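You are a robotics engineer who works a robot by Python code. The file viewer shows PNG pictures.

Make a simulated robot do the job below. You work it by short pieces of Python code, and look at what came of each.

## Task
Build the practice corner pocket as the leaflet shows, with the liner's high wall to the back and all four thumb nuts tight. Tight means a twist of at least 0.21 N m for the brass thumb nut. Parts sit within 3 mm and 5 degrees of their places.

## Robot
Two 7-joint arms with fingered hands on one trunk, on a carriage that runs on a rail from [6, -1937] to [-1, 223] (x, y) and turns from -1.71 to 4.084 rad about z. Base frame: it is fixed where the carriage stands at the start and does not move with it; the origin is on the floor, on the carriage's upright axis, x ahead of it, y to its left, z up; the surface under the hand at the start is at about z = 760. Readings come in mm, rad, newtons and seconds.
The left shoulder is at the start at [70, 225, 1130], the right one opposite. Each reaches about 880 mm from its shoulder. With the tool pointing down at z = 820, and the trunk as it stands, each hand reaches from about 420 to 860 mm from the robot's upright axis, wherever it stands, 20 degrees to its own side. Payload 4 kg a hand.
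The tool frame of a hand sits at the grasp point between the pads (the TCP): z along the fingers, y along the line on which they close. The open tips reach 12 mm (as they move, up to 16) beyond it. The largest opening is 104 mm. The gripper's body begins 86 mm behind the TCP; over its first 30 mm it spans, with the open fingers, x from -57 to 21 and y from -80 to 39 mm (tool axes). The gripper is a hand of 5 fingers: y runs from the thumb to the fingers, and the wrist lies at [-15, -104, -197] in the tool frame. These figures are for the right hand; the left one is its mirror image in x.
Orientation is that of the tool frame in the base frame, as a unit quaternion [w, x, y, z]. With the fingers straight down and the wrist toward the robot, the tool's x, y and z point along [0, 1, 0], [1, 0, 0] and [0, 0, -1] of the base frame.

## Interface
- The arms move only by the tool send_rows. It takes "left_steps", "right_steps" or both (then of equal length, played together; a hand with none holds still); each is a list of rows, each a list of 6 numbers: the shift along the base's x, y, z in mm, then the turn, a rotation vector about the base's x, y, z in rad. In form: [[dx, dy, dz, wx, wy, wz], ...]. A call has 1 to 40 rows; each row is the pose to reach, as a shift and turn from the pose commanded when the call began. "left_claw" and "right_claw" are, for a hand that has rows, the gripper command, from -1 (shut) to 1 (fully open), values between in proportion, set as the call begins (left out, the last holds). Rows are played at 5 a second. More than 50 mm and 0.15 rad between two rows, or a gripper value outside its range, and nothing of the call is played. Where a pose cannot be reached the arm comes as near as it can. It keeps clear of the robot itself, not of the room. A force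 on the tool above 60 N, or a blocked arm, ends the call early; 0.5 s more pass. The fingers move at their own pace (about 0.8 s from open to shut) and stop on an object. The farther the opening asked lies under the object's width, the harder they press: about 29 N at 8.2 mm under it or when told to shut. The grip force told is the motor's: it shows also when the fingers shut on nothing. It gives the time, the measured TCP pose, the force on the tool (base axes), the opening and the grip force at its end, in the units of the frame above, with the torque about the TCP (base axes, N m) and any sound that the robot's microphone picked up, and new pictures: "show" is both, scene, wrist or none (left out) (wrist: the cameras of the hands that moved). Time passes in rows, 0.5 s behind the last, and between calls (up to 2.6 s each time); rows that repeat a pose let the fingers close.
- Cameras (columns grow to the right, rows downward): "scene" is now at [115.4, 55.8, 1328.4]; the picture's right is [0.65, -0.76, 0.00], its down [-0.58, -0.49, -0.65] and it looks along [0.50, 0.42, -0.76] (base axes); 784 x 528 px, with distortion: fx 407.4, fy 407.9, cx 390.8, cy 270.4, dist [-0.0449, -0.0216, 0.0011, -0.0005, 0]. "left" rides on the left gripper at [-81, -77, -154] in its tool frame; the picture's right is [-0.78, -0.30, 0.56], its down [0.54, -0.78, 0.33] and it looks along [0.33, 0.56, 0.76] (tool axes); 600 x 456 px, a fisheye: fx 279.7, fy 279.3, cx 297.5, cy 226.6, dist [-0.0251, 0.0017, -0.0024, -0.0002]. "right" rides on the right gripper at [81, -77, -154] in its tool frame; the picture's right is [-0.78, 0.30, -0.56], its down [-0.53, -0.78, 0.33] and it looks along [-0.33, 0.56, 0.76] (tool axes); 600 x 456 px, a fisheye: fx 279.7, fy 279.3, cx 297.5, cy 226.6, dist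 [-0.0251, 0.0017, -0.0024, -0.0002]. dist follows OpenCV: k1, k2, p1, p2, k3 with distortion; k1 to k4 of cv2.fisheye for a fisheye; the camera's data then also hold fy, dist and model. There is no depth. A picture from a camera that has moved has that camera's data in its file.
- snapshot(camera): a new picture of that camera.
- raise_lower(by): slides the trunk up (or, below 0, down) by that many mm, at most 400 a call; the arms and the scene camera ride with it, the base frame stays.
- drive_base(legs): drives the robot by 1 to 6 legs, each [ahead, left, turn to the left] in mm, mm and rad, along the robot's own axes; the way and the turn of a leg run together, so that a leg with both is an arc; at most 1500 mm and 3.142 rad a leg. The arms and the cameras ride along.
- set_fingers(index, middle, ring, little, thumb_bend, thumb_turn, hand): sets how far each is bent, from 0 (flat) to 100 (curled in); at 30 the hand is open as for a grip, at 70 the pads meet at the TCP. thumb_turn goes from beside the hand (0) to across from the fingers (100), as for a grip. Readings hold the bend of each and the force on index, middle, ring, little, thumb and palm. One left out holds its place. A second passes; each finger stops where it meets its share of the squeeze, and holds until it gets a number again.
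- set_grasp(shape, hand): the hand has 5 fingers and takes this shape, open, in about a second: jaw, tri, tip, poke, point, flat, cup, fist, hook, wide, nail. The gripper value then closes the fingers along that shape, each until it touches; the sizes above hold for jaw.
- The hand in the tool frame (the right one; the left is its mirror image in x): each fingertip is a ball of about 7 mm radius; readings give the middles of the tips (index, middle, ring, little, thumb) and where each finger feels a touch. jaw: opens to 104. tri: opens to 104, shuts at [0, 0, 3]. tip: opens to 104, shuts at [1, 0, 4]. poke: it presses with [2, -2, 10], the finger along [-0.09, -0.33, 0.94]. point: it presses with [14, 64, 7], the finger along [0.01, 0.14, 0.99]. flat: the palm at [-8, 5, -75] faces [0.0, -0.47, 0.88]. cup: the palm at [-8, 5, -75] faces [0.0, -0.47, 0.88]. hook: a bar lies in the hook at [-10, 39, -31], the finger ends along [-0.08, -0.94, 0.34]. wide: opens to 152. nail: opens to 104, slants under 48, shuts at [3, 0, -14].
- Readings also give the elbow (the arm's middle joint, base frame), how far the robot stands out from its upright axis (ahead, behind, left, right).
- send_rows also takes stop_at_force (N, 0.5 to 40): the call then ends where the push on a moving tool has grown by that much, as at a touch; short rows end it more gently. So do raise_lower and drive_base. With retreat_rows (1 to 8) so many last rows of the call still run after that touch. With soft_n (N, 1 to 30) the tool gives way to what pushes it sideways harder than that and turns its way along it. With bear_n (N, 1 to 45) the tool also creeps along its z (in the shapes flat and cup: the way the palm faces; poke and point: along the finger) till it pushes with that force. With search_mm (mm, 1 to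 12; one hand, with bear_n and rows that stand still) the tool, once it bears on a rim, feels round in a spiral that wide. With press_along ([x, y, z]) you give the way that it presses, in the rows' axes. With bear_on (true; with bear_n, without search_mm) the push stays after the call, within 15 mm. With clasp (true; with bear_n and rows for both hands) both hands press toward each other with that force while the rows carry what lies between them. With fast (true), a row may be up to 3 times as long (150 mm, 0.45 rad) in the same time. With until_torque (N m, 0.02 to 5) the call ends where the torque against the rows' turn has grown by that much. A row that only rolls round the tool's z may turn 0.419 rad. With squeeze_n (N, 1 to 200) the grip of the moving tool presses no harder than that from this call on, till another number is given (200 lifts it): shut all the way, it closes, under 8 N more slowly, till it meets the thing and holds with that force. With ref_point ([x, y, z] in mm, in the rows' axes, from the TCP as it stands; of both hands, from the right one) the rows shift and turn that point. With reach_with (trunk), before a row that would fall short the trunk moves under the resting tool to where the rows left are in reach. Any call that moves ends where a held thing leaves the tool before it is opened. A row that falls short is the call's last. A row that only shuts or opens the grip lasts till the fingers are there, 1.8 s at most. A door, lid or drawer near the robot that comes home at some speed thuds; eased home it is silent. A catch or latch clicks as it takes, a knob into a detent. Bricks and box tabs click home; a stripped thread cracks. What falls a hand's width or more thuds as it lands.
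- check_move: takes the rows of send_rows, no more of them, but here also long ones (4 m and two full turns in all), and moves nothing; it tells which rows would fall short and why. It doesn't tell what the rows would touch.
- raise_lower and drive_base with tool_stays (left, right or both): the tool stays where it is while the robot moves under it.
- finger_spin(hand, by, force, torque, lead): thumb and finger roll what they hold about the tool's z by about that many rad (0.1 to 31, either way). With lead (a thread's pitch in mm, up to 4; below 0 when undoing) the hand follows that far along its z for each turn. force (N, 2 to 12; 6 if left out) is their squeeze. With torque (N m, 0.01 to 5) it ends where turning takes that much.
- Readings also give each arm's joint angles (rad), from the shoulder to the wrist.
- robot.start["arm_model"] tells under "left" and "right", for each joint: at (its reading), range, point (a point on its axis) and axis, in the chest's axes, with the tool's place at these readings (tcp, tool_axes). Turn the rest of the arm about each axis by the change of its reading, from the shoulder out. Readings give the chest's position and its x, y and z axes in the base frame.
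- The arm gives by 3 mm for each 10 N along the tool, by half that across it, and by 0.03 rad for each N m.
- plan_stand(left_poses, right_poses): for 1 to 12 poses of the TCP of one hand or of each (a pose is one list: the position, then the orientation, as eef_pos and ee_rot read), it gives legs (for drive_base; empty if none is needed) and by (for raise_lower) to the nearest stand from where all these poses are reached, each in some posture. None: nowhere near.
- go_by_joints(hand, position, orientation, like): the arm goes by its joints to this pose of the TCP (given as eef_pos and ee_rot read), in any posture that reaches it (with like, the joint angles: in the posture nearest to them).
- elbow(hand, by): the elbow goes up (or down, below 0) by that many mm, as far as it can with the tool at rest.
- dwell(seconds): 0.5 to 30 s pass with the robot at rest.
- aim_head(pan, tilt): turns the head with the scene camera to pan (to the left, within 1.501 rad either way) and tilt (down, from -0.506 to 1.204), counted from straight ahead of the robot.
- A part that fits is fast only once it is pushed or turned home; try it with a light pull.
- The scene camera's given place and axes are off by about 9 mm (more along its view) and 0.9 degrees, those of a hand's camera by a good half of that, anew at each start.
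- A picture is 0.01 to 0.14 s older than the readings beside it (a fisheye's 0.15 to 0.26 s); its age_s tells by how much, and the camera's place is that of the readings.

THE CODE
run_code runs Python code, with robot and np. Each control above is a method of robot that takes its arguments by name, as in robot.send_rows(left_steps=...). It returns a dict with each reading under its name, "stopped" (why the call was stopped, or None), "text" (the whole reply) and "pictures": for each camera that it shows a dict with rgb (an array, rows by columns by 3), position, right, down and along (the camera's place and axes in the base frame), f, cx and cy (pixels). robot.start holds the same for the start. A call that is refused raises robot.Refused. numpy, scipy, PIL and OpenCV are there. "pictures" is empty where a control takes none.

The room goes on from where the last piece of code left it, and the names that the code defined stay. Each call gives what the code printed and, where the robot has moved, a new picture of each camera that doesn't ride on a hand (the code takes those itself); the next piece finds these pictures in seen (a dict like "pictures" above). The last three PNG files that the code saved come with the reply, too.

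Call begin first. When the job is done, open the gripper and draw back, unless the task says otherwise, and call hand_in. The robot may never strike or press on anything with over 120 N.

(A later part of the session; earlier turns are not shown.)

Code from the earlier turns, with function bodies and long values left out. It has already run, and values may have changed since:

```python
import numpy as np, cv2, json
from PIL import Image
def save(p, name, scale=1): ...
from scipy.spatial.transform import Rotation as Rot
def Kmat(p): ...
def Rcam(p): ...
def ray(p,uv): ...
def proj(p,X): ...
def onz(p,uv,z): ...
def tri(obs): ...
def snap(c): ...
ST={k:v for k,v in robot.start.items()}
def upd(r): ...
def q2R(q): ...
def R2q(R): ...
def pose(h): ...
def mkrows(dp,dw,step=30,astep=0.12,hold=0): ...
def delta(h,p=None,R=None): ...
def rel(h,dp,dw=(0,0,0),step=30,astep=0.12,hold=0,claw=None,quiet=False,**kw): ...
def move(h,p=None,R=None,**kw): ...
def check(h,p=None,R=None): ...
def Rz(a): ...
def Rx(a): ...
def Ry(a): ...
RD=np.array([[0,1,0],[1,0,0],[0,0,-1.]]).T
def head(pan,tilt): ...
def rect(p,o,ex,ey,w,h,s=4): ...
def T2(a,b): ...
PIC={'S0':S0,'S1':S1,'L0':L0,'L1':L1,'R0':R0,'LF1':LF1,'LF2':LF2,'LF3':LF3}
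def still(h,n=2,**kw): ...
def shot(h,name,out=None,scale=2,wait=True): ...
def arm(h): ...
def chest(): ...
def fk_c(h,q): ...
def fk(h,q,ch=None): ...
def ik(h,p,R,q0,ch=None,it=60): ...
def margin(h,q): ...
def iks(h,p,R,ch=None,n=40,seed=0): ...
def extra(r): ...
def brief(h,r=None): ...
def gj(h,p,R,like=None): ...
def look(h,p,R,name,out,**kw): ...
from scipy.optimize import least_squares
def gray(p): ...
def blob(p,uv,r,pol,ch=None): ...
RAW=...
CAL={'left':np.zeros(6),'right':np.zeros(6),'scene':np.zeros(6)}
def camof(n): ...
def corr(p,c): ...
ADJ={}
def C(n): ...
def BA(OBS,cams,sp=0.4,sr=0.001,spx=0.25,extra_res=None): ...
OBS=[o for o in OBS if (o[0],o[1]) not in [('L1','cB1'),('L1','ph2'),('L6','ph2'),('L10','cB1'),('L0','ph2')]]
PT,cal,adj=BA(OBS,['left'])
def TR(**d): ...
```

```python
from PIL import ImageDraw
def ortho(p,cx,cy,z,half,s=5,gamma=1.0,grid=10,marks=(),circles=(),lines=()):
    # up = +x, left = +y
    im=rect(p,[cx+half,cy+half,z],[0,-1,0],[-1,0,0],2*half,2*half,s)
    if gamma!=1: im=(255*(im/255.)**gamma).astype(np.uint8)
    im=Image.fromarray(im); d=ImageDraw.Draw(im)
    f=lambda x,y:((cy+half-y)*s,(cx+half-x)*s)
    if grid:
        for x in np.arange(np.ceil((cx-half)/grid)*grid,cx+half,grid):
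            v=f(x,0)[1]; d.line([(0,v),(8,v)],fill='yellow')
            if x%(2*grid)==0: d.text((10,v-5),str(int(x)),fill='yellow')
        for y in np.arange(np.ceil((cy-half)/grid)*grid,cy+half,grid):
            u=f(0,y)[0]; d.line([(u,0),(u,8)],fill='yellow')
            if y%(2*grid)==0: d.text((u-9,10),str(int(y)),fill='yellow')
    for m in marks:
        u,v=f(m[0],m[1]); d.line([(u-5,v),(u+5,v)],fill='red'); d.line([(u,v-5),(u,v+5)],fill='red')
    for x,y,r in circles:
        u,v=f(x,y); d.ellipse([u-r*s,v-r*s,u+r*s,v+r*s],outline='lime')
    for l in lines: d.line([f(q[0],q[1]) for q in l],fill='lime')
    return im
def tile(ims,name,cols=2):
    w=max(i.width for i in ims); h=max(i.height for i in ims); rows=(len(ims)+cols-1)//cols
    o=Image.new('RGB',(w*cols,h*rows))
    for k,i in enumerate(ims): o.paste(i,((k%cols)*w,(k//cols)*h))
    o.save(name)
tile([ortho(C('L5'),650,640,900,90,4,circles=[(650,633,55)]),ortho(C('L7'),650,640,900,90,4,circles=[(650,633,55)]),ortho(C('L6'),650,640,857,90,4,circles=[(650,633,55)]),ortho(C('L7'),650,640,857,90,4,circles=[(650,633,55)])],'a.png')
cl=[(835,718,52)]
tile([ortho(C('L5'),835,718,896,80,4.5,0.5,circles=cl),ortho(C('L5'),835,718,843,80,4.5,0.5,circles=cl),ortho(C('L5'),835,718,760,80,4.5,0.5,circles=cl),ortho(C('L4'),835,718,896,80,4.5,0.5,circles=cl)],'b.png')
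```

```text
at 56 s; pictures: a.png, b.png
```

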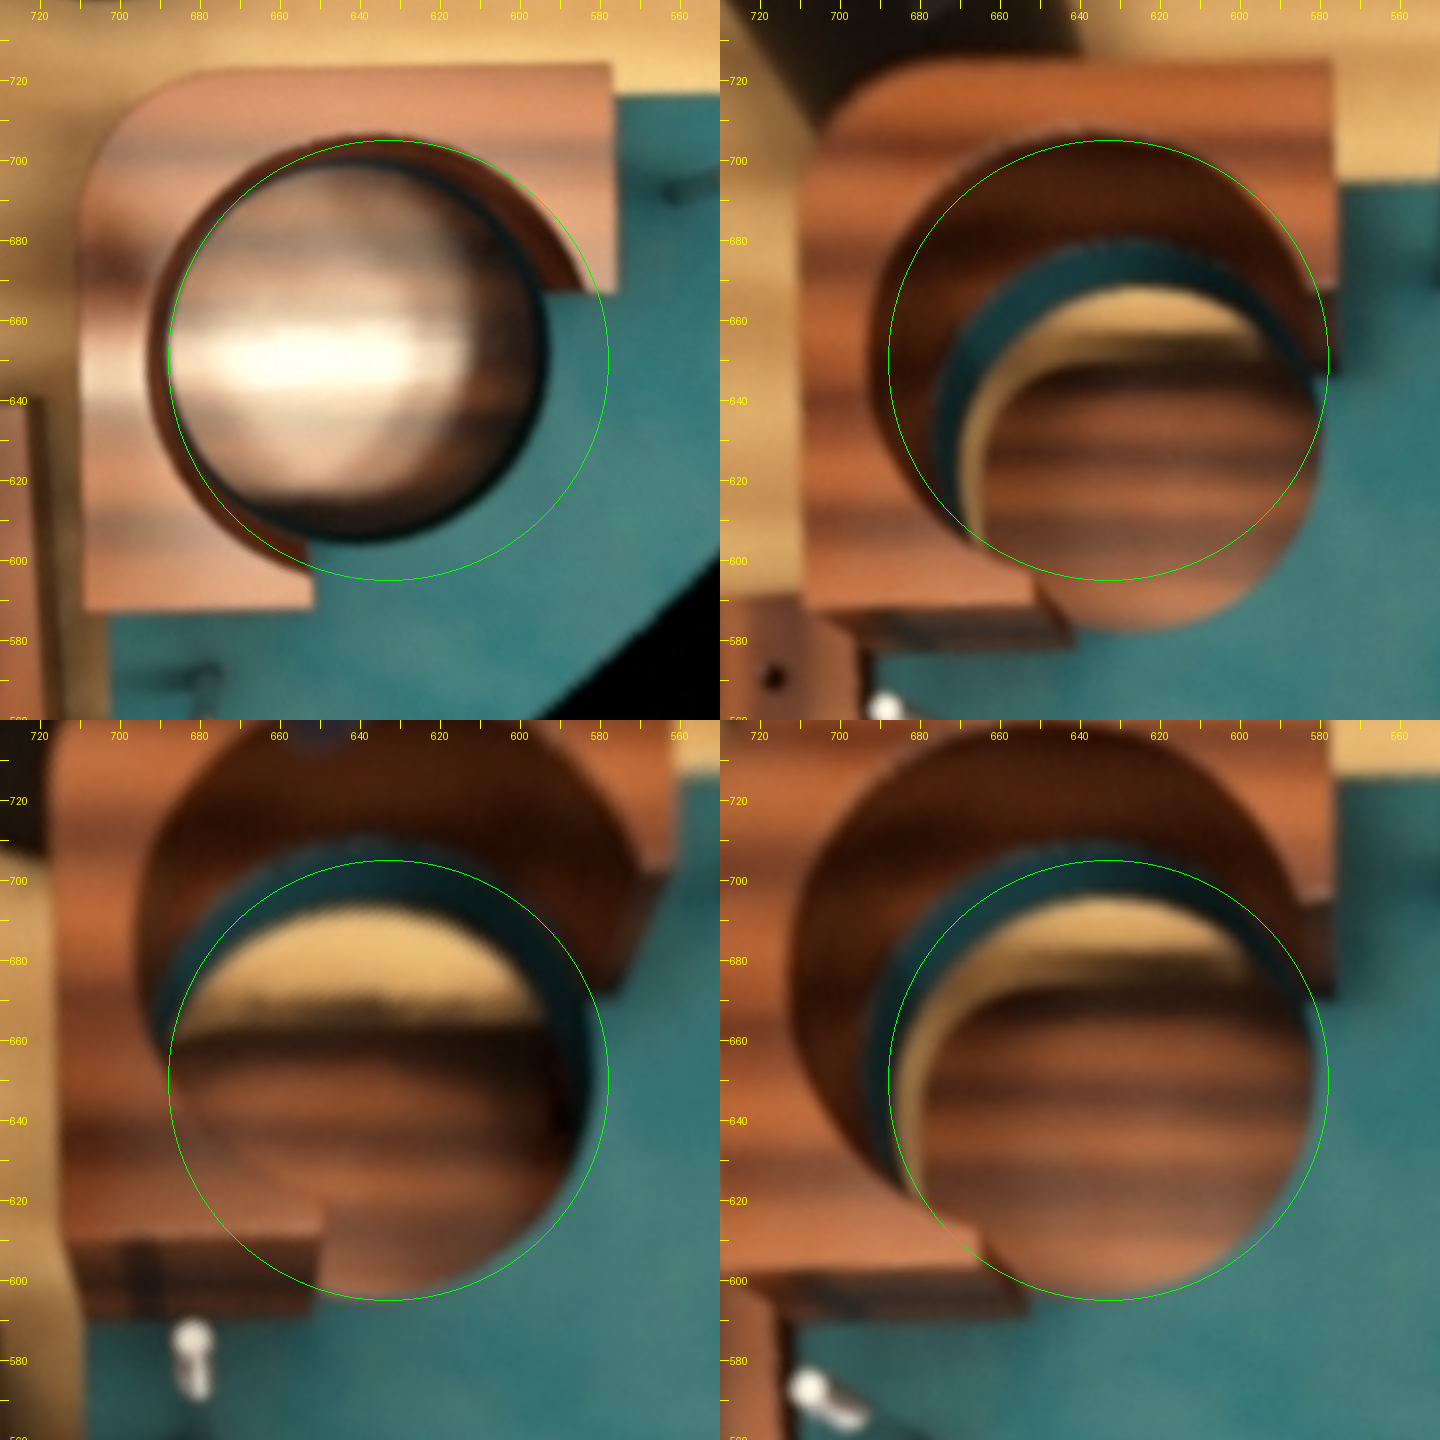

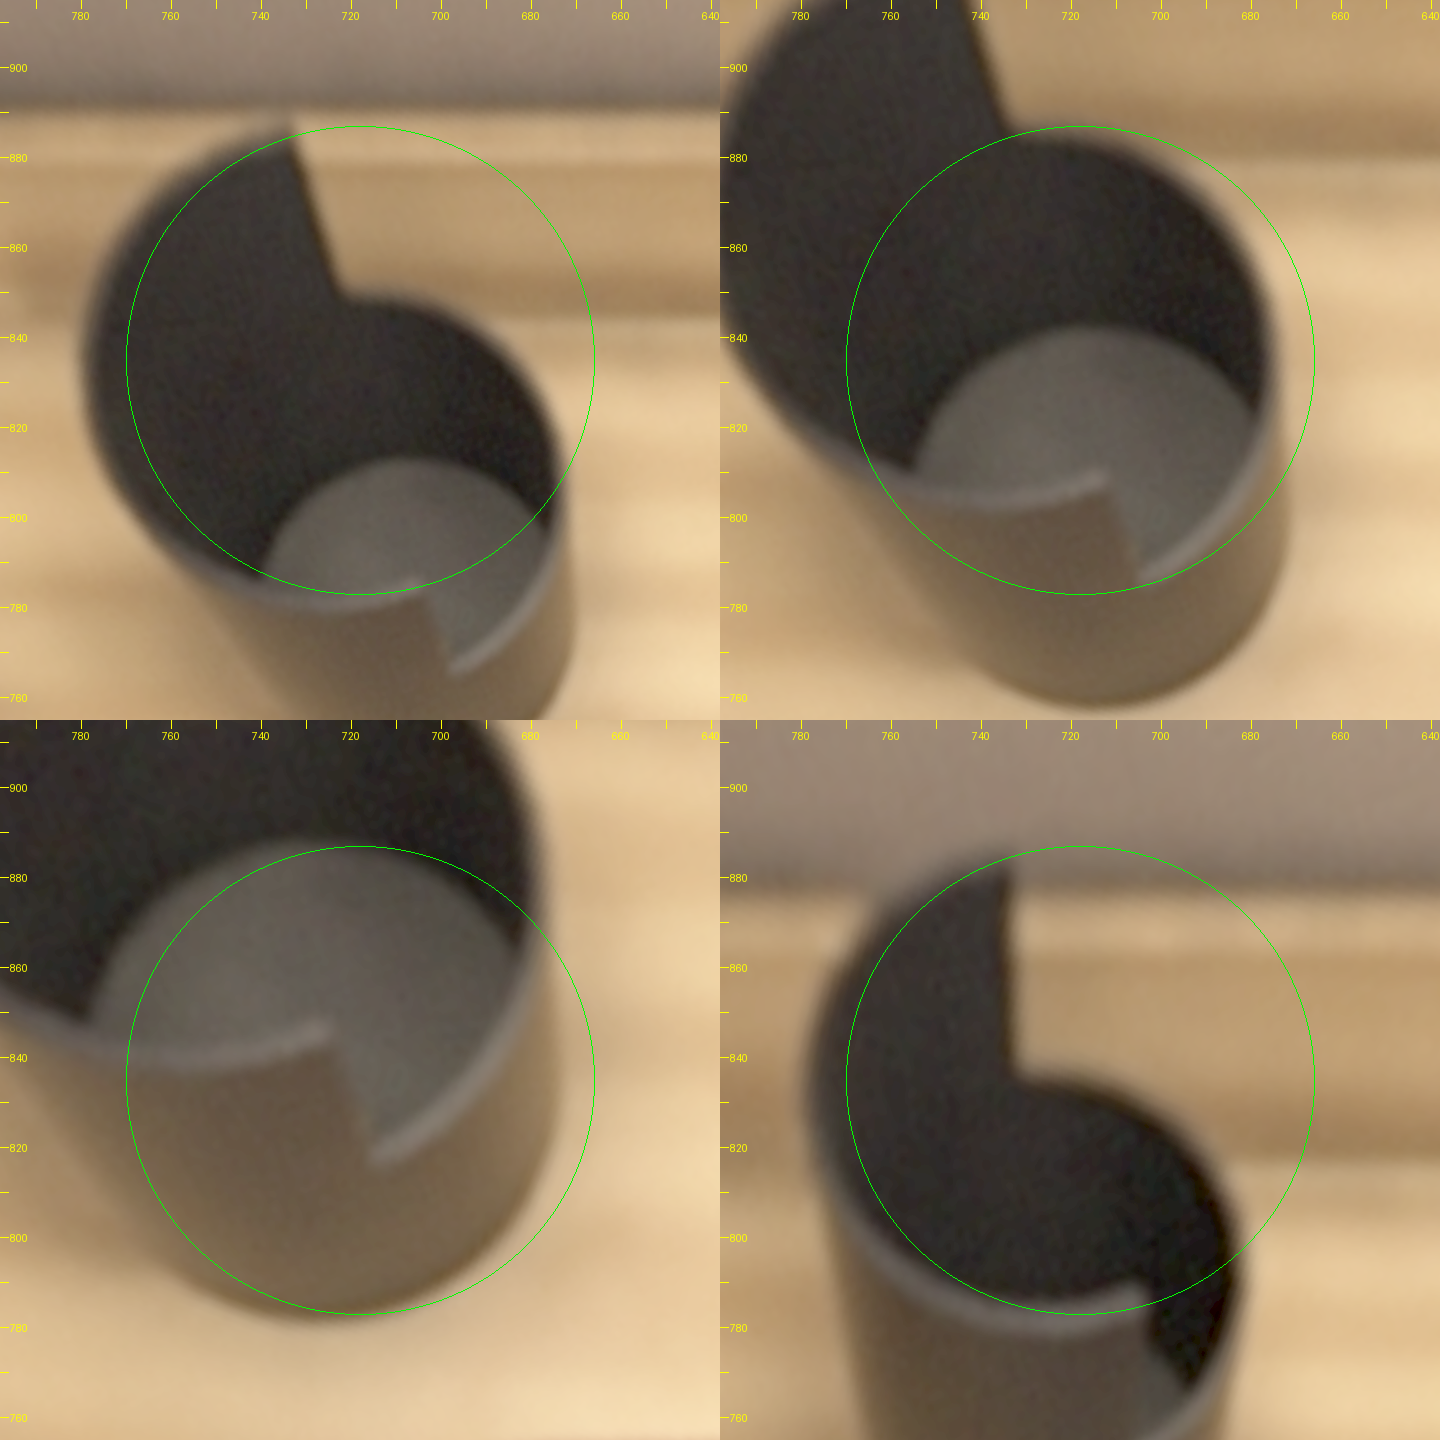

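```python
print('backsplash top',TR(L4=(538,320),L3=(755,193),L2=(713,115),L7=(525,191),L8=(388,250),L9=(478,47)))
print('backsplash foot',TR(L4=(572,351),L3=(779,247),L2=(738,157),L7=(553,225),L8=(411,294),L9=(527,76)))
print('table corner',TR(L4=(579,831),L2=(725,686),L3=(584,843),L8=(433,822),L9=(599,664)))
move('left',[480,420,1080],Rz(50)@RD,hold=1); arm('left')
head(0.45,0.4)
ims=[]
def crop(p,X,half=70,s=4,gamma=1):
    u,v=proj(p,X)[0]; im=np.asarray(p['rgb'])
    M=np.array([[s,0,-(u-half)*s],[0,s,-(v-half)*s]],float)
    o=cv2.warpAffine(im,M,(int(2*half*s),int(2*half*s)),flags=cv2.INTER_CUBIC)
    if gamma!=1: o=(255*(o/255.)**gamma).astype(np.uint8)
    return Image.fromarray(o)
move('left',[480,420,1130],Rz(-40)@RD,hold=1); arm('left')
TIPS={}
for sh,cl in [('wide',[1,0.6,0.4,0]),('tri',[1,0,-0.5,-0.9]),('tip',[1,0,-0.5,-0.9]),('nail',[1,0,-0.4,-0.8])]:
    upd(robot.set_grasp(shape=sh,hand='left'))
    for c in cl:
        still('left',3,left_claw=c)
        print(sh,c,ST['left_grip_width'],ST['left_bend'],ST['left_fingertips']); TIPS[sh,c]=ST['left_fingertips']
        ims.append(crop(snap('scene'),np.array(ST['left_eef_pos'])+[0,0,40],95,2))
tile(ims,'a.png',4)
```

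```text
backsplash top (array([ 940.1, 1067.6,  829. ]), [[-0.3, 0.3], [-0.2, 0.9], [0.0, -0.2], [0.3, 0.1], [0.1, 0.3], [-0.5, -1.1]])
backsplash foot (array([ 929.6, 1064.4,  764.9]), [[-0.7, 0.1], [0.4, 0.5], [0.3, 0.3], [0.7, 0.1], [0.1, -0.7], [-1.0, 0.2]])
table corner (array([ 368.4, 1064.7,  757.7]), [[-0.2, -0.2], [-0.2, 0.4], [-0.4, -0.4], [0.8, -0.4], [0.2, 0.5]])
left t 59.3 stop None pos [481.3, 420.3, 1079.5] q [0.0, 0.343, 0.939, 0.0] F [1.4, -0.9, -0.6] T [-0.01, 0.02, 0.03] w 103.4 gf 0.1 ff [0.0, 0.1, 0.0, 0.1, 0.1, 0.0]
  >> left joints allow a turn about the tool's z of: [4.538, -1.396]
  elbow [307.0, 652.9, 1236.5] q [1.998, 0.756, -1.583, 2.063, 1.407, -2.014, 2.035] chest [0.0, 209.6, 1129.3]
left t 63.7 stop None pos [481.7, 419.4, 1130.2] q [0.002, 0.907, 0.422, 0.005] F [0.2, 0.4, -0.6] T [-0.02, -0.01, -0.02] w 103.4 gf 0.0 ff [0.1, 0.0, 0.0, 0.0, 0.0, 0.1]
  >> left joints allow a turn about the tool's z of: [2.793, -3.142]
  elbow [224.2, 728.1, 1199.1] q [1.984, 1.105, -1.435, 1.974, 1.798, -1.318, 0.243] chest [-0.1, 209.1, 1130.2]
wide 1 151.6 [14.0, 16.0, 13.0, 0.0, 0.0, 100.0] [[-5.6, 81.6, -15.4], [10.9, 83.7, -12.7], [27.8, 82.8, -16.4], [44.8, 76.5, -36.8], [-0.4, -82.5, -14.7]]
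wide 0.6 121.1 [26.0, 25.0, 24.0, 18.0, 1.0, 98.0] [[-5.9, 66.6, -3.3], [11.0, 68.0, -0.9], [27.6, 69.1, -5.1], [44.0, 65.9, -25.2], [0.2, -68.2, -3.2]]
wide 0.4 106.5 [30.0, 29.0, 29.0, 30.0, 29.0, 97.0] [[-5.5, 60.2, 2.4], [11.2, 60.5, 3.2], [26.5, 60.1, -0.5], [42.9, 57.4, -18.9], [-0.4, -60.7, 1.1]]
wide 0 77.8 [40.0, 41.0, 40.0, 42.0, 40.0, 99.0] [[-5.7, 46.2, 4.1], [11.0, 44.5, 3.9], [27.1, 45.6, -0.2], [41.4, 45.1, -12.7], [0.2, -45.2, 3.1]]
tri 1 96.0 [31.0, 30.0, 95.0, 96.0, 35.0, 97.0] [[-8.6, 57.8, 3.5], [9.0, 59.2, 4.0], [24.8, -6.3, -54.5], [36.2, -8.7, -62.9], [-0.1, -58.6, 1.2]]
tri 0 50.7 [50.0, 50.0, 95.0, 96.0, 51.0, 100.0] [[-9.7, 32.6, 4.0], [9.2, 32.4, 3.6], [25.2, -6.8, -56.0], [38.0, -8.2, -62.1], [0.2, -32.9, 3.0]]
tri -0.5 24.3 [60.0, 60.0, 95.0, 96.0, 61.0, 100.0] [[-9.2, 20.3, 3.6], [9.0, 21.1, 4.0], [25.1, -7.3, -55.0], [36.9, -7.8, -61.4], [-0.4, -21.0, 3.2]]
tri -0.9 2.9 [67.0, 68.0, 95.0, 96.0, 69.0, 100.0] [[-9.9, 9.7, 4.3], [9.2, 8.4, 4.3], [25.1, -7.3, -55.0], [36.9, -7.8, -61.4], [-0.1, -10.4, 3.4]]
tip 1 94.4 [32.0, 93.0, 95.0, 96.0, 34.0, 97.0] [[0.3, 54.5, 4.8], [9.2, -3.8, -46.6], [25.1, -7.3, -55.0], [36.9, -7.8, -61.4], [-0.2, -59.8, 0.8]]
tip 0 50.4 [50.0, 93.0, 95.0, 96.0, 51.0, 100.0] [[0.0, 33.7, 3.5], [9.2, -3.8, -46.6], [25.1, -7.3, -55.0], [35.5, -7.6, -61.3], [0.4, -33.7, 3.3]]
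tip -0.5 23.1 [60.0, 93.0, 95.0, 96.0, 61.0, 100.0] [[-1.0, 19.0, 4.6], [9.2, -3.8, -46.6], [25.1, -7.3, -55.0], [37.4, -7.2, -61.7], [0.0, -21.1, 2.7]]
tip -0.9 4.8 [67.0, 93.0, 95.0, 96.0, 68.0, 100.0] [[-1.6, 10.3, 4.2], [9.2, -3.8, -46.6], [25.1, -7.3, -55.0], [36.2, -7.8, -61.0], [0.1, -10.7, 3.0]]
nail 1 96.7 [31.0, 93.0, 95.0, 96.0, 34.0, 98.0] [[-0.2, 55.6, 3.3], [9.2, -3.8, -46.6], [25.1, -7.3, -55.0], [36.2, -7.8, -61.0], [-0.4, -58.8, 2.2]]
nail 0 52.1 [58.0, 93.0, 96.0, 97.0, 38.0, 100.0] [[0.4, 32.3, -11.2], [9.2, -3.7, -47.7], [25.3, -7.3, -56.3], [37.6, -7.3, -63.0], [-0.6, -31.8, -11.5]]
nail -0.4 31.4 [70.0, 93.0, 95.0, 96.0, 50.0, 100.0] [[-1.9, 22.5, -14.1], [9.3, -4.0, -47.2], [25.0, -7.0, -54.8], [36.4, -7.6, -60.8], [-2.0, -23.1, -14.7]]
nail -0.8 10.8 [74.0, 93.0, 95.0, 96.0, 50.0, 100.0] [[-3.1, 12.7, -13.7], [9.3, -4.0, -47.2], [25.0, -7.0, -54.8], [36.6, -7.4, -62.2], [-3.0, -12.7, -14.2]]
at 91 s; pictures: scene, a.png
```

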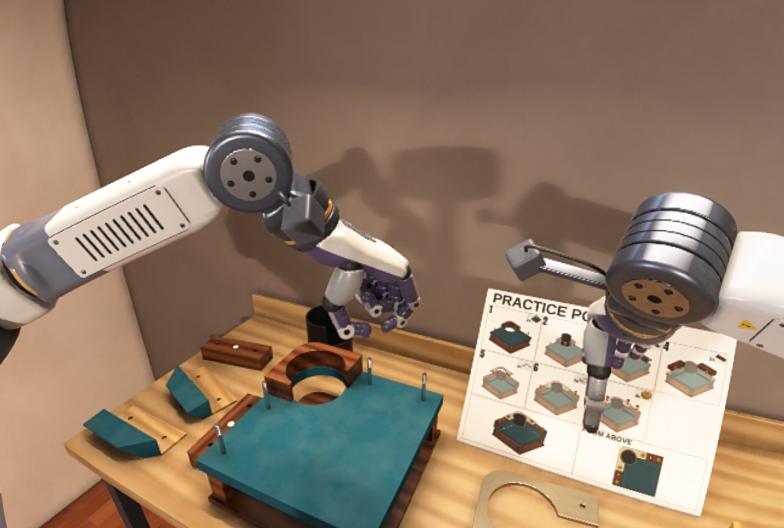

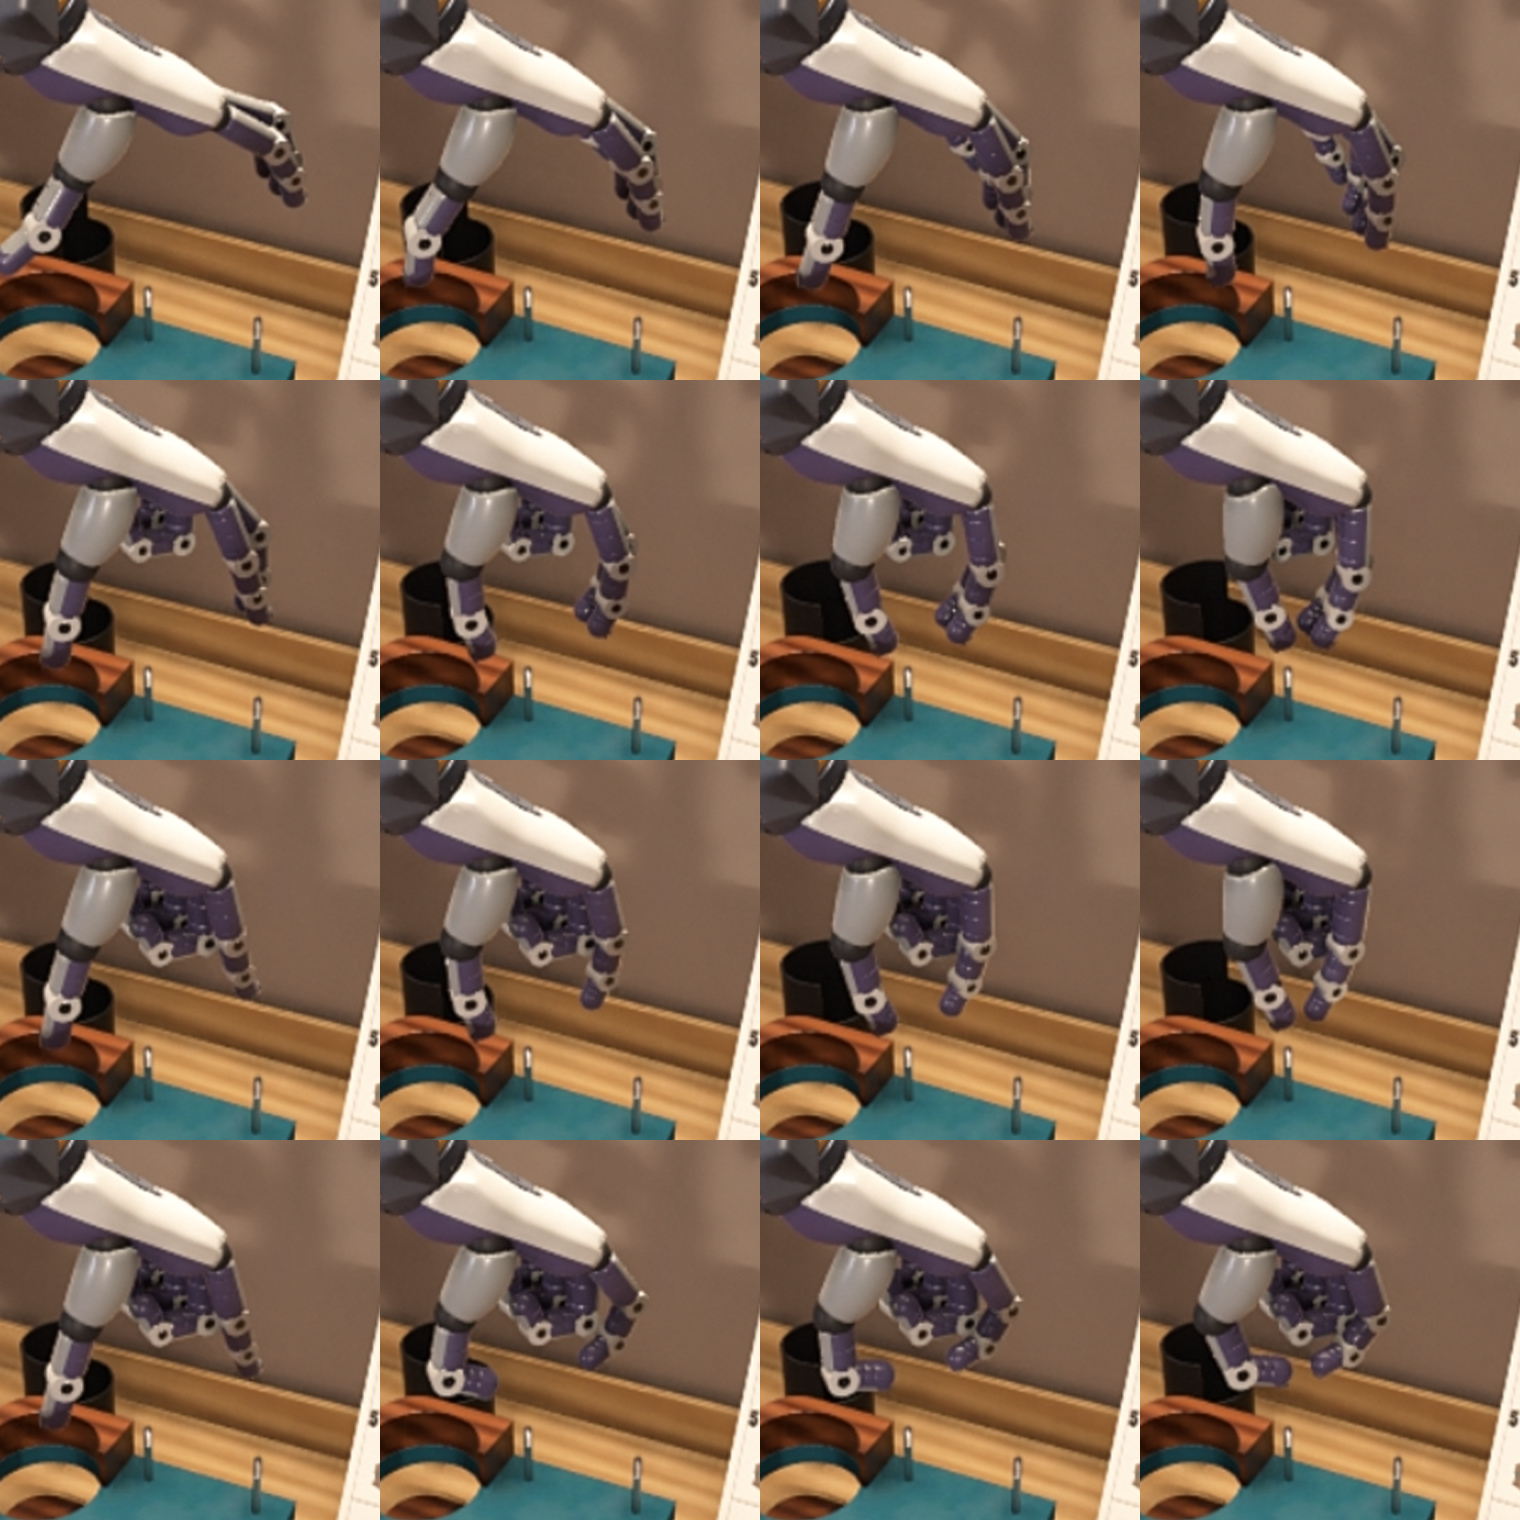

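```python
def samp(g,uv): 
    uv=np.asarray(uv,np.float32); return cv2.remap(g,uv[...,0].copy(),uv[...,1].copy(),cv2.INTER_CUBIC)
def edgefit(views,x0,curvef,w=(4,2.5,2),show=True,thr=3,fixed=None):
    # views: list of (cam, key, polarity, channelweights); curvef(x,key)->(P,N) points and 3D outward normals
    x=np.array(x0,float)
    for ww in w:
        T=[]
        for p,key,pol,cw in views:
            g=np.asarray(p['rgb']).astype(np.float32); g=(g@np.asarray(cw,np.float32))
            P,N=curvef(x,key); uv=proj(p,P); tg=np.gradient(uv,axis=0); n=np.stack([tg[:,1],-tg[:,0]],1); n/=np.linalg.norm(n,axis=1)[:,None]
            sg=np.sign(((proj(p,P+N)-uv)*n).sum(1)); n*=sg[:,None]
            t=np.arange(-ww,ww+.01,.125)
            I=samp(g,uv[:,None]+n[:,None]*(t[None,:,None]+.5))-samp(g,uv[:,None]+n[:,None]*(t[None,:,None]-.5))
            I=I*pol if pol else np.abs(I)
            k=I.argmax(1); ok=(I.max(1)>thr)&(k>0)&(k<len(t)-1)
            T.append((p,key,uv+n*t[k][:,None],n,ok))
        def res(xx):
            r=[((proj(p,curvef(xx,key)[0])-e)*n).sum(1)[ok] for p,key,e,n,ok in T]
            if fixed is not None: r.append((xx-x0)*np.asarray(fixed,float))
            return np.concatenate(r)
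        s=least_squares(res,x,loss='soft_l1',f_scale=0.3); x=s.x
    if show: print('fit',x.round(2),'rms',res(x).std().round(2),[(int(ok.sum()),float(np.median(((proj(p,curvef(x,key)[0])-e)*n).sum(1)[ok]).round(2)) if ok.any() else None) for p,key,e,n,ok in T])
    return x
def arc(cx,cy,z,r,a0,a1,n=30):
    a=np.radians(np.linspace(a0,a1,n)); N=np.stack([np.cos(a),np.sin(a),0*a],1)
    return np.array([cx,cy,z])+r*N,N
G=(.33,.34,.33); RMB=(1,0,-1); RED=(1,0,0)
def cf(x,k):
    return arc(x[0],x[1],{'top':x[3],'low':x[4],'bot':760.5}[k[0]],x[2],k[1],k[2])
LIN=edgefit([(C('L5'),('top',15,140),1,G),(C('L5'),('low',-80,-5),1,G),(C('L5'),('bot',160,260),1,G),(C('L4'),('top',15,110),1,G),(C('L4'),('bot',130,260),1,G),(C('L4'),('low',-60,0),1,G),
   (C('L2'),('bot',100,230),1,G),(C('L3'),('bot',100,200),1,G),(C('L9'),('bot',120,230),1,G),(C('L8'),('bot',130,250),1,G),(C('L7'),('top',15,100),1,G)],[833.5,726.5,54,896,843],cf)
def cf2(x,k): return arc(x[0],x[1],{'top':x[3],'slate':x[4]}[k[0]],x[2],k[1],k[2])
HOLE=edgefit([(C('L5'),('top',-60,155),1,RED),(C('L7'),('top',-60,100),1,RED),(C('L4'),('top',-60,100),1,RED),(C('L6'),('top',-50,50),1,RED),(C('L8'),('top',-50,50),1,RED),
  (C('L7'),('slate',180,270),-1,RMB),(C('L6'),('slate',180,230),-1,RMB),(C('L10'),('slate',190,260),-1,RMB),(C('L5'),('slate',180,270),1,(0,.5,.5))],[652,638,56,900,857],cf2)
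def Q(R): return [float(v) for v in R2q(R)]
pk=[834,726,892]+Q(Rz(18.6)@RD); up=[834,726,1060]+Q(Rz(18.6)@RD); pl=[652,638,910]+Q(Rz(-41)@RD); pu=[652,638,1060]+Q(Rz(-41)@RD)
print(robot.plan_stand(left_poses=[pk,pl,pu])['text'])
print(robot.plan_stand(right_poses=[pk,pl,pu])['text'])
```

```text
fit [834.62 726.86  53.29 895.31 840.7 ] rms 0.42 [(30, -0.49), (30, -0.05), (30, -0.24), (30, 0.14), (30, 0.13), (30, -0.03), (30, 0.14), (30, 0.14), (30, 0.0), (30, 0.56), (30, -0.06)]
fit [650.5  637.6   55.9  900.66 859.3 ] rms 0.33 [(30, -0.16), (30, 0.04), (30, 0.11), (29, 0.02), (30, -0.13), (30, -0.26), (30, 0.12), (27, 0.24), (30, 0.16)]
legs: None
by: None
legs: None
by: None
at 91 s; pictures: scene
```

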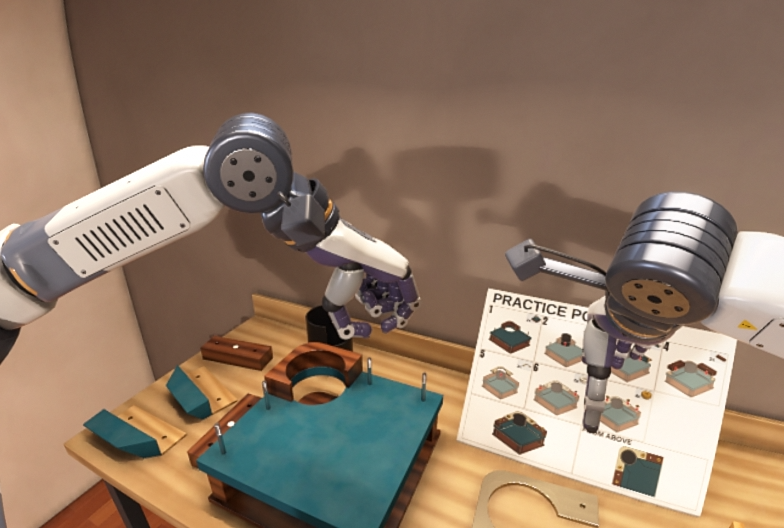

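```python
print(robot.plan_stand(left_poses=[pk])['text']); print(robot.plan_stand(left_poses=[pl])['text'])
def CH(y,hd,z): return np.array([-1,y,z],float),Rz(np.degrees(hd))
for hd in [-0.3,-0.5,-0.7]:
    s=iks('left',pk[:3],Rz(18.6)@RD,CH(220,hd,1100),n=25)
    print(hd,len(s)); 
    for m,q,e in s[:4]: print('  ',round(m,2),q,e)
for hd in [1.5,1.7,1.9]:
    s=iks('right',pk[:3],Rz(18.6)@RD,CH(220,hd,1100),n=25)
    print(hd,len(s)); 
    for m,q,e in s[:4]: print('  ',round(m,2),q,e)
```

```text
legs: None
by: None
legs: [[0.0, 0.0, -0.524]]
by: 0.0
-0.3 0
-0.5 16
   0.48 [ 1.451  0.776  1.385  0.52  -0.985 -1.054 -0.528] [ 489.066  495.911 1076.229]
   0.48 [ 1.525  0.77   1.542  0.519 -1.177 -1.004 -0.559] [ 490.473  493.936 1090.054]
   0.48 [ 1.592  0.772  1.682  0.519 -1.352 -0.956 -0.578] [ 490.473  494.357 1102.581]
   0.48 [ 1.178  0.879  0.738  0.519 -0.229 -1.183 -0.323] [ 470.317  527.153 1034.683]
-0.7 18
   0.56 [ 1.447  1.007  1.51   0.593 -1.018 -1.074 -0.661] [ 514.662  469.605 1080.767]
   0.56 [ 1.408  1.009  1.473  0.593 -0.955 -1.092 -0.647] [ 513.908  470.574 1075.326]
   0.56 [ 0.41   1.293  0.535  0.593  0.672 -1.164 -0.102] [ 447.403  567.65  1030.315]
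   0.56 [ 1.527  1.007  1.587  0.593 -1.149 -1.034 -0.685] [ 515.473  468.769 1092.341]
1.5 13
   0.42 [ 1.578  1.049 -1.67   0.452 -1.884  1.008 -2.441] [ 525.683  440.052 1099.455]
   0.42 [ 1.436  0.627  1.223  0.452 -1.233 -1.013  0.157] [ 461.203  520.816 1071.35 ]
   0.42 [ 1.308  0.695  0.748  0.452 -0.72  -1.12   0.239] [ 473.397  504.8   1048.554]
   0.42 [ 1.25   0.946 -0.433  0.452  0.379 -1.167  0.532] [ 512.751  455.164 1052.326]
1.7 17
   0.62 [ 0.93   0.993  0.594  0.651 -0.2   -1.264  0.262] [ 482.155  505.839 1007.972]
   0.62 [ 1.134  0.87   0.967  0.651 -0.675 -1.186  0.085] [ 456.494  543.822 1022.95 ]
   0.62 [ 1.072  0.9    0.862  0.651 -0.539 -1.217  0.132] [ 463.258  533.737 1016.073]
   0.62 [ 1.049  0.913  0.822  0.651 -0.488 -1.226  0.151] [ 465.974  529.702 1013.985]
1.9 19
   0.63 [ 0.638  1.15   1.091  0.668 -0.286 -1.252  0.133] [ 463.701  537.877 1006.834]
   0.63 [ 0.921  1.096  1.235  0.668 -0.637 -1.189 -0.001] [ 446.692  567.675 1021.41 ]
   0.63 [ 1.387  1.051  1.511  0.668 -1.245 -0.995 -0.16 ] [ 429.657  598.781 1073.459]
   0.63 [ 0.82   1.114  1.181  0.668 -0.511 -1.216  0.045] [ 452.43   557.569 1014.53 ]
at 91 s; pictures: scene
```

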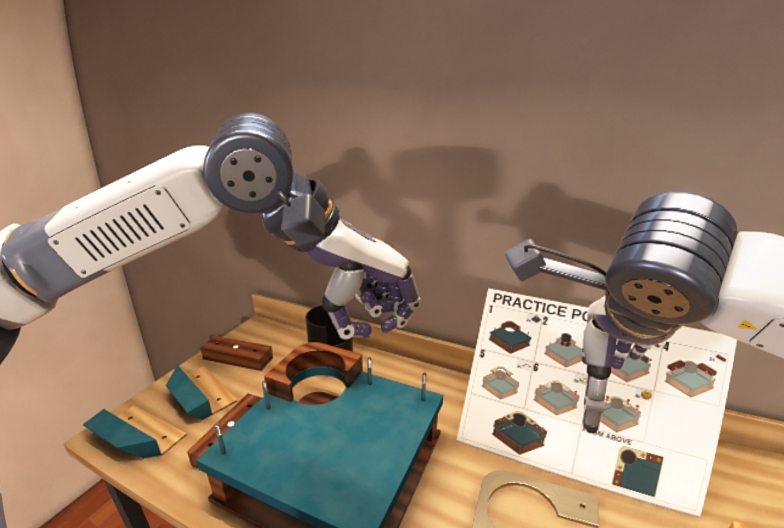

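```python
upd(robot.set_grasp(shape='wide',hand='left'))
r=upd(robot.drive_base(legs=[[0,13,0],[0,0,-0.7]])); brief('left'); print(ST['robot x, y, heading'],ST['chest position'])
arm('left'); brief('right')
head(1.35,0.7)
for m,q,e in iks('left',[700,660,1080],Rz(18.6)@RD)[:14]: print(round(m,2),q,e)
```

```text
left t 93.9 stop None pos [501.2, 66.6, 1131.5] q [0.002, 0.997, 0.081, 0.003] F [0.3, -0.4, 0.0] T [0.0, 0.0, 0.0] w 152.2 gf 0.1 ff [0.0, 0.0, 0.1, 0.0, 0.0, 0.0]
[0.2, 224.7, -0.712] [-0.6, 220.6, 1130.1]
  elbow [508.8, 469.5, 1199.8] q [1.984, 1.105, -1.435, 1.974, 1.798, -1.319, 0.246] chest [-0.6, 220.6, 1130.1]
right t 93.9 stop None pos [411.4, -160.8, 1079.0] q [-0.002, 0.909, 0.417, 0.001] F [0.4, -0.8, 0.3] T [-0.01, -0.01, 0.02] w 103.9 gf 0.0 ff [0.0, 0.0, 0.0, 0.0, 0.0, 0.0]
0.79 [2.172 0.517 1.395 1.478 1.622 1.16  2.007] [ 497.389  336.342 1294.456]
0.74 [2.227 0.51  1.424 1.478 1.57  1.11  2.006] [ 490.031  339.861 1307.317]
0.51 [ 1.807  0.602  1.215  1.478 -1.179 -1.492 -1.058] [ 532.586  336.335 1199.639]
0.5 [ 1.793  0.607  1.209  1.478 -1.166 -1.504 -1.053] [ 533.359  337.139 1195.97 ]
0.49 [1.771 0.614 1.199 1.478 1.996 1.522 2.097] [ 534.475  338.516 1190.278]
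0.46 [2.505 0.492 1.575 1.478 1.271 0.853 2.052] [ 446.433  370.765 1363.227]
0.39 [2.576 0.494 1.614 1.478 1.182 0.791 2.083] [ 434.252  381.734 1374.2  ]
0.37 [ 1.63   0.662  1.14   1.478 -1.009 -1.638 -0.983] [ 539.17   350.681 1153.36 ]
0.32 [ 0.801  2.246 -0.997  1.478  1.739 -0.958  0.489] [ 275.619  645.443 1276.505]
0.31 [ 1.546  2.011 -1.109  1.478 -1.896  1.43  -2.691] [ 306.996  670.539 1142.041]
0.31 [ 1.548  0.692  1.11   1.478 -0.927 -1.699 -0.94 ] [ 539.749  360.114 1133.028]
0.29 [ 1.652  1.99  -1.149  1.478 -1.948  1.478 -2.709] [ 313.642  668.473 1128.261]
0.22 [ 0.559  2.347 -1.035  1.478 -1.143  0.766 -2.729] [ 280.631  613.413 1326.766]
0.2 [ 0.51   2.367 -1.047  1.478  2.065 -0.727  0.384] [ 283.123  605.206 1336.396]
at 96 s; pictures: scene
```

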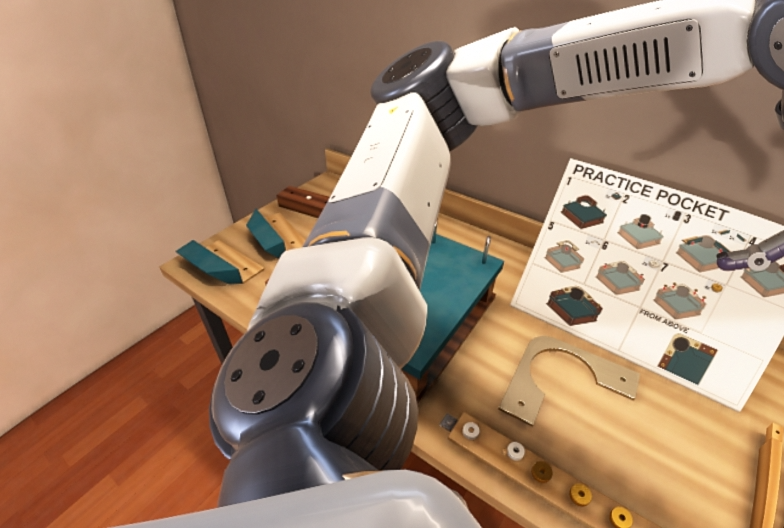

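```python
s=iks('left',[620,600,1130],Rz(0)@RD)
for m,q,e in s[:5]: print(round(m,2),q,e)
gj('left',[620,600,1130],Rz(0)@RD,[2.1,0.4,1.3,1.7,1.7,1.25,2.0])
check('left',[833,727,960],Rz(18.6)@RD);
check('left',[833,727,892],Rz(18.6)@RD);
```

```text
0.62 [2.341 0.334 1.286 1.73  1.511 1.382 1.618] [ 452.37   301.734 1353.293]
0.62 [2.337 0.335 1.283 1.73  1.515 1.386 1.618] [ 453.167  301.498 1352.337]
0.28 [2.687 0.273 1.491 1.73  1.196 1.036 1.699] [ 377.903  340.64  1419.883]
0.22 [ 1.957  0.479  1.086  1.731 -1.302 -1.784 -1.482] [ 515.519  304.046 1248.956]
0.2 [1.938 0.488 1.078 1.73  1.856 1.803 1.665] [ 517.677  305.473 1243.599]
Traceback (most recent call last):
  File "code22", line 4, in <module>
    gj('left',[620,600,1130],Rz(0)@RD,[2.1,0.4,1.3,1.7,1.7,1.25,2.0])
    ~~^^^^^^^^^^^^^^^^^^^^^^^^^^^^^^^^^^^^^^^^^^^^^^^^^^^^^^^^^^^^^^^
  File "code12", line 5, in gj
    r=upd(robot.go_by_joints(**a)); brief(h,r); arm(h); return r
          ~~~~~~~~~~~~~~~~~~^^^^^
Refused: it found no way there; nothing moved
at 96 s; pictures: scene
```

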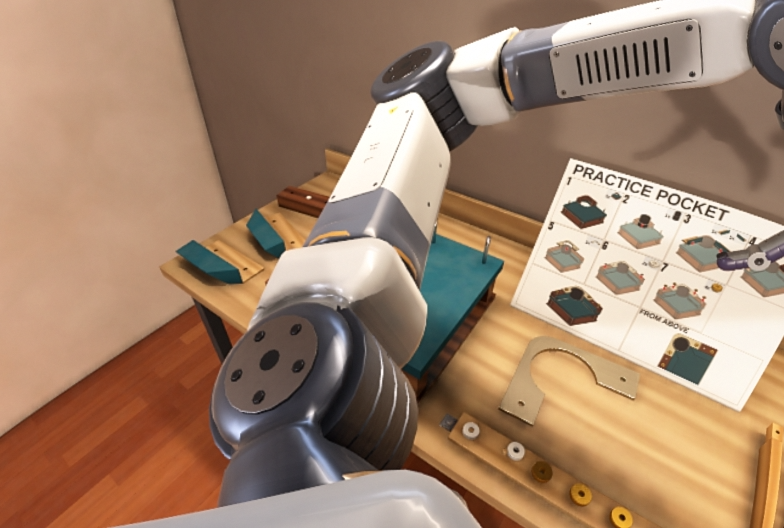

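```python
def go(h,p=None,R=None,**kw):
    r=robot.check_move(**{h+'_steps':mkrows(*delta(h,p,R))})
    if 'every row is in reach' not in r['text']:
        raise Exception(r['text'])
    r=move(h,p,R,**kw); arm(h); return r
go('left',[640,350,1130],Rz(-50)@RD)
go('left',[700,620,1080],Rz(-20)@RD)
check('left',[833,727,960],Rz(18.6)@RD);
check('left',[833,727,892],Rz(18.6)@RD);
```

```text
left t 98.4 stop None pos [639.9, 350.3, 1131.4] q [-0.002, 0.941, 0.339, -0.001] F [-0.4, 0.0, -0.3] T [0.0, 0.04, -0.03] w 152.2 gf 0.1 ff [0.0, 0.0, 0.0, 0.0, 0.0, 0.1]
  >> left joints allow a turn about the tool's z of: [1.222, -1.047]
  elbow [406.5, 616.0, 1126.9] q [1.955, 1.667, -1.267, 1.784, 1.709, -1.607, -0.01] chest [-0.2, 222.8, 1126.8]
left t 100.8 stop None pos [699.7, 618.8, 1079.2] q [0.002, 0.817, 0.576, 0.001] F [0.6, -0.5, 0.2] T [0.01, 0.03, 0.02] w 152.2 gf 0.1 ff [0.0, 0.1, 0.0, 0.0, 0.0, 0.0]
  >> left joints allow a turn about the tool's z of: [0.873, -1.571]
  elbow [342.6, 652.4, 1092.5] q [2.026, 1.913, -1.3, 1.356, 1.414, -1.585, -0.264] chest [0.4, 222.0, 1127.8]
every row is in reach
left fingertips at the last pose, as now bent (base frame): [[913.0, 748.0, 975.0], [909.0, 764.0, 974.0], [903.0, 780.0, 977.0], [893.0, 796.0, 998.0], [755.0, 701.0, 975.0]]
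every row is in reach
left fingertips at the last pose, as now bent (base frame): [[913.0, 748.0, 907.0], [909.0, 764.0, 906.0], [903.0, 780.0, 909.0], [893.0, 796.0, 930.0], [755.0, 701.0, 907.0]]
at 101 s; pictures: scene
```

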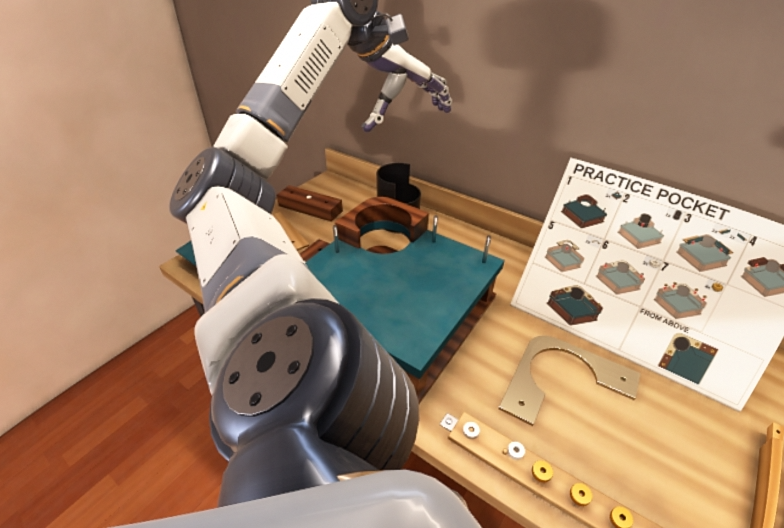

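```python
still('left',3,left_claw=0.62,squeeze_n=14)
upd(robot.set_fingers(hand='left',ring=95,little=95)); print(ST['left_fingertips'],ST['left_bend'])
go('left',[800,700,1010],Rz(10)@RD)
go('left',[834.3,727.8,930],Rz(18.6)@RD,hold=2)
p=shot('left','L11'); brief('left')
def over(p,curves=(),pts=(),X=None,half=120,s=4,gamma=1):
    u,v=proj(p,X)[0] if X is not None else (300,228)
    im=crop(p,X if X is not None else p['position']+p['along']*100,half,s,gamma)
    if X is None: u,v=p['cx'],p['cy']
    d=ImageDraw.Draw(im); f=lambda P:[tuple(q) for q in (proj(p,P)-[u-half,v-half])*s]
    for c in curves: d.line(f(c),fill='lime')
    for a,b in (f(pts) if len(pts) else []): d.line([(a-5,b),(a+5,b)],fill='red'); d.line([(a,b-5),(a,b+5)],fill='red')
    return im
def tips(h):
    p,R=pose(h); return np.array(ST[h+'_fingertips'])@R.T+p
print(tips('left'))
over(C('L11'),[arc(LIN[0],LIN[1],LIN[3],LIN[2],6.7,204.7)[0],arc(LIN[0],LIN[1],LIN[4],LIN[2],-155.3,6.7)[0]],tips('left'),X=[834,727,895],half=170,s=3.5,gamma=0.6).save('a.png')
```

```text
[[-5.6, 68.0, -3.5], [10.7, 69.1, -0.6], [32.2, 37.3, 0.1], [51.0, 42.5, -12.0], [0.2, -68.6, -3.7]] [25.0, 25.0, 46.0, 43.0, 0.0, 97.0]
left t 105.3 stop None pos [799.9, 700.5, 1008.7] q [-0.002, 0.642, 0.767, -0.002] F [0.1, -0.2, 0.4] T [0.0, -0.03, 0.02] w 122.5 gf 0.1 ff [0.0, 0.0, 0.1, 0.0, 0.1, 0.0]
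  >> left joints allow a turn about the tool's z of: [0.524, -1.571]
  elbow [394.9, 623.0, 1119.3] q [1.906, 1.728, -1.478, 0.902, 1.25, -1.225, 0.007] chest [0.2, 222.0, 1127.8]
left t 107.0 stop None pos [834.0, 727.9, 929.6] q [0.003, 0.586, 0.81, 0.0] F [1.2, -0.1, 0.6] T [0.03, 0.02, 0.0] w 122.7 gf 0.0 ff [0.0, 0.0, 0.0, 0.0, 0.0, 0.0]
  >> left joints allow a turn about the tool's z of: [0.175, -0.873]
  elbow [430.0, 598.4, 1126.1] q [1.759, 1.599, -1.751, 0.6, 1.543, -0.923, 0.035] chest [0.5, 222.0, 1127.8]
left t 107.6 stop None pos [834.0, 727.9, 929.6] q [0.003, 0.586, 0.81, 0.0] F [-0.7, 0.0, -0.1] T [-0.01, 0.03, -0.01] w 122.7 gf 0.1 ff [0.0, 0.1, 0.0, 0.0, 0.1, 0.0]
[[900.321 743.869 933.366]
 [895.017 760.321 930.383]
 [807.188 744.56  973.212]
 [808.523 754.088 959.185]
 [768.764 706.64  933.058]]
at 108 s; pictures: scene, a.png
```

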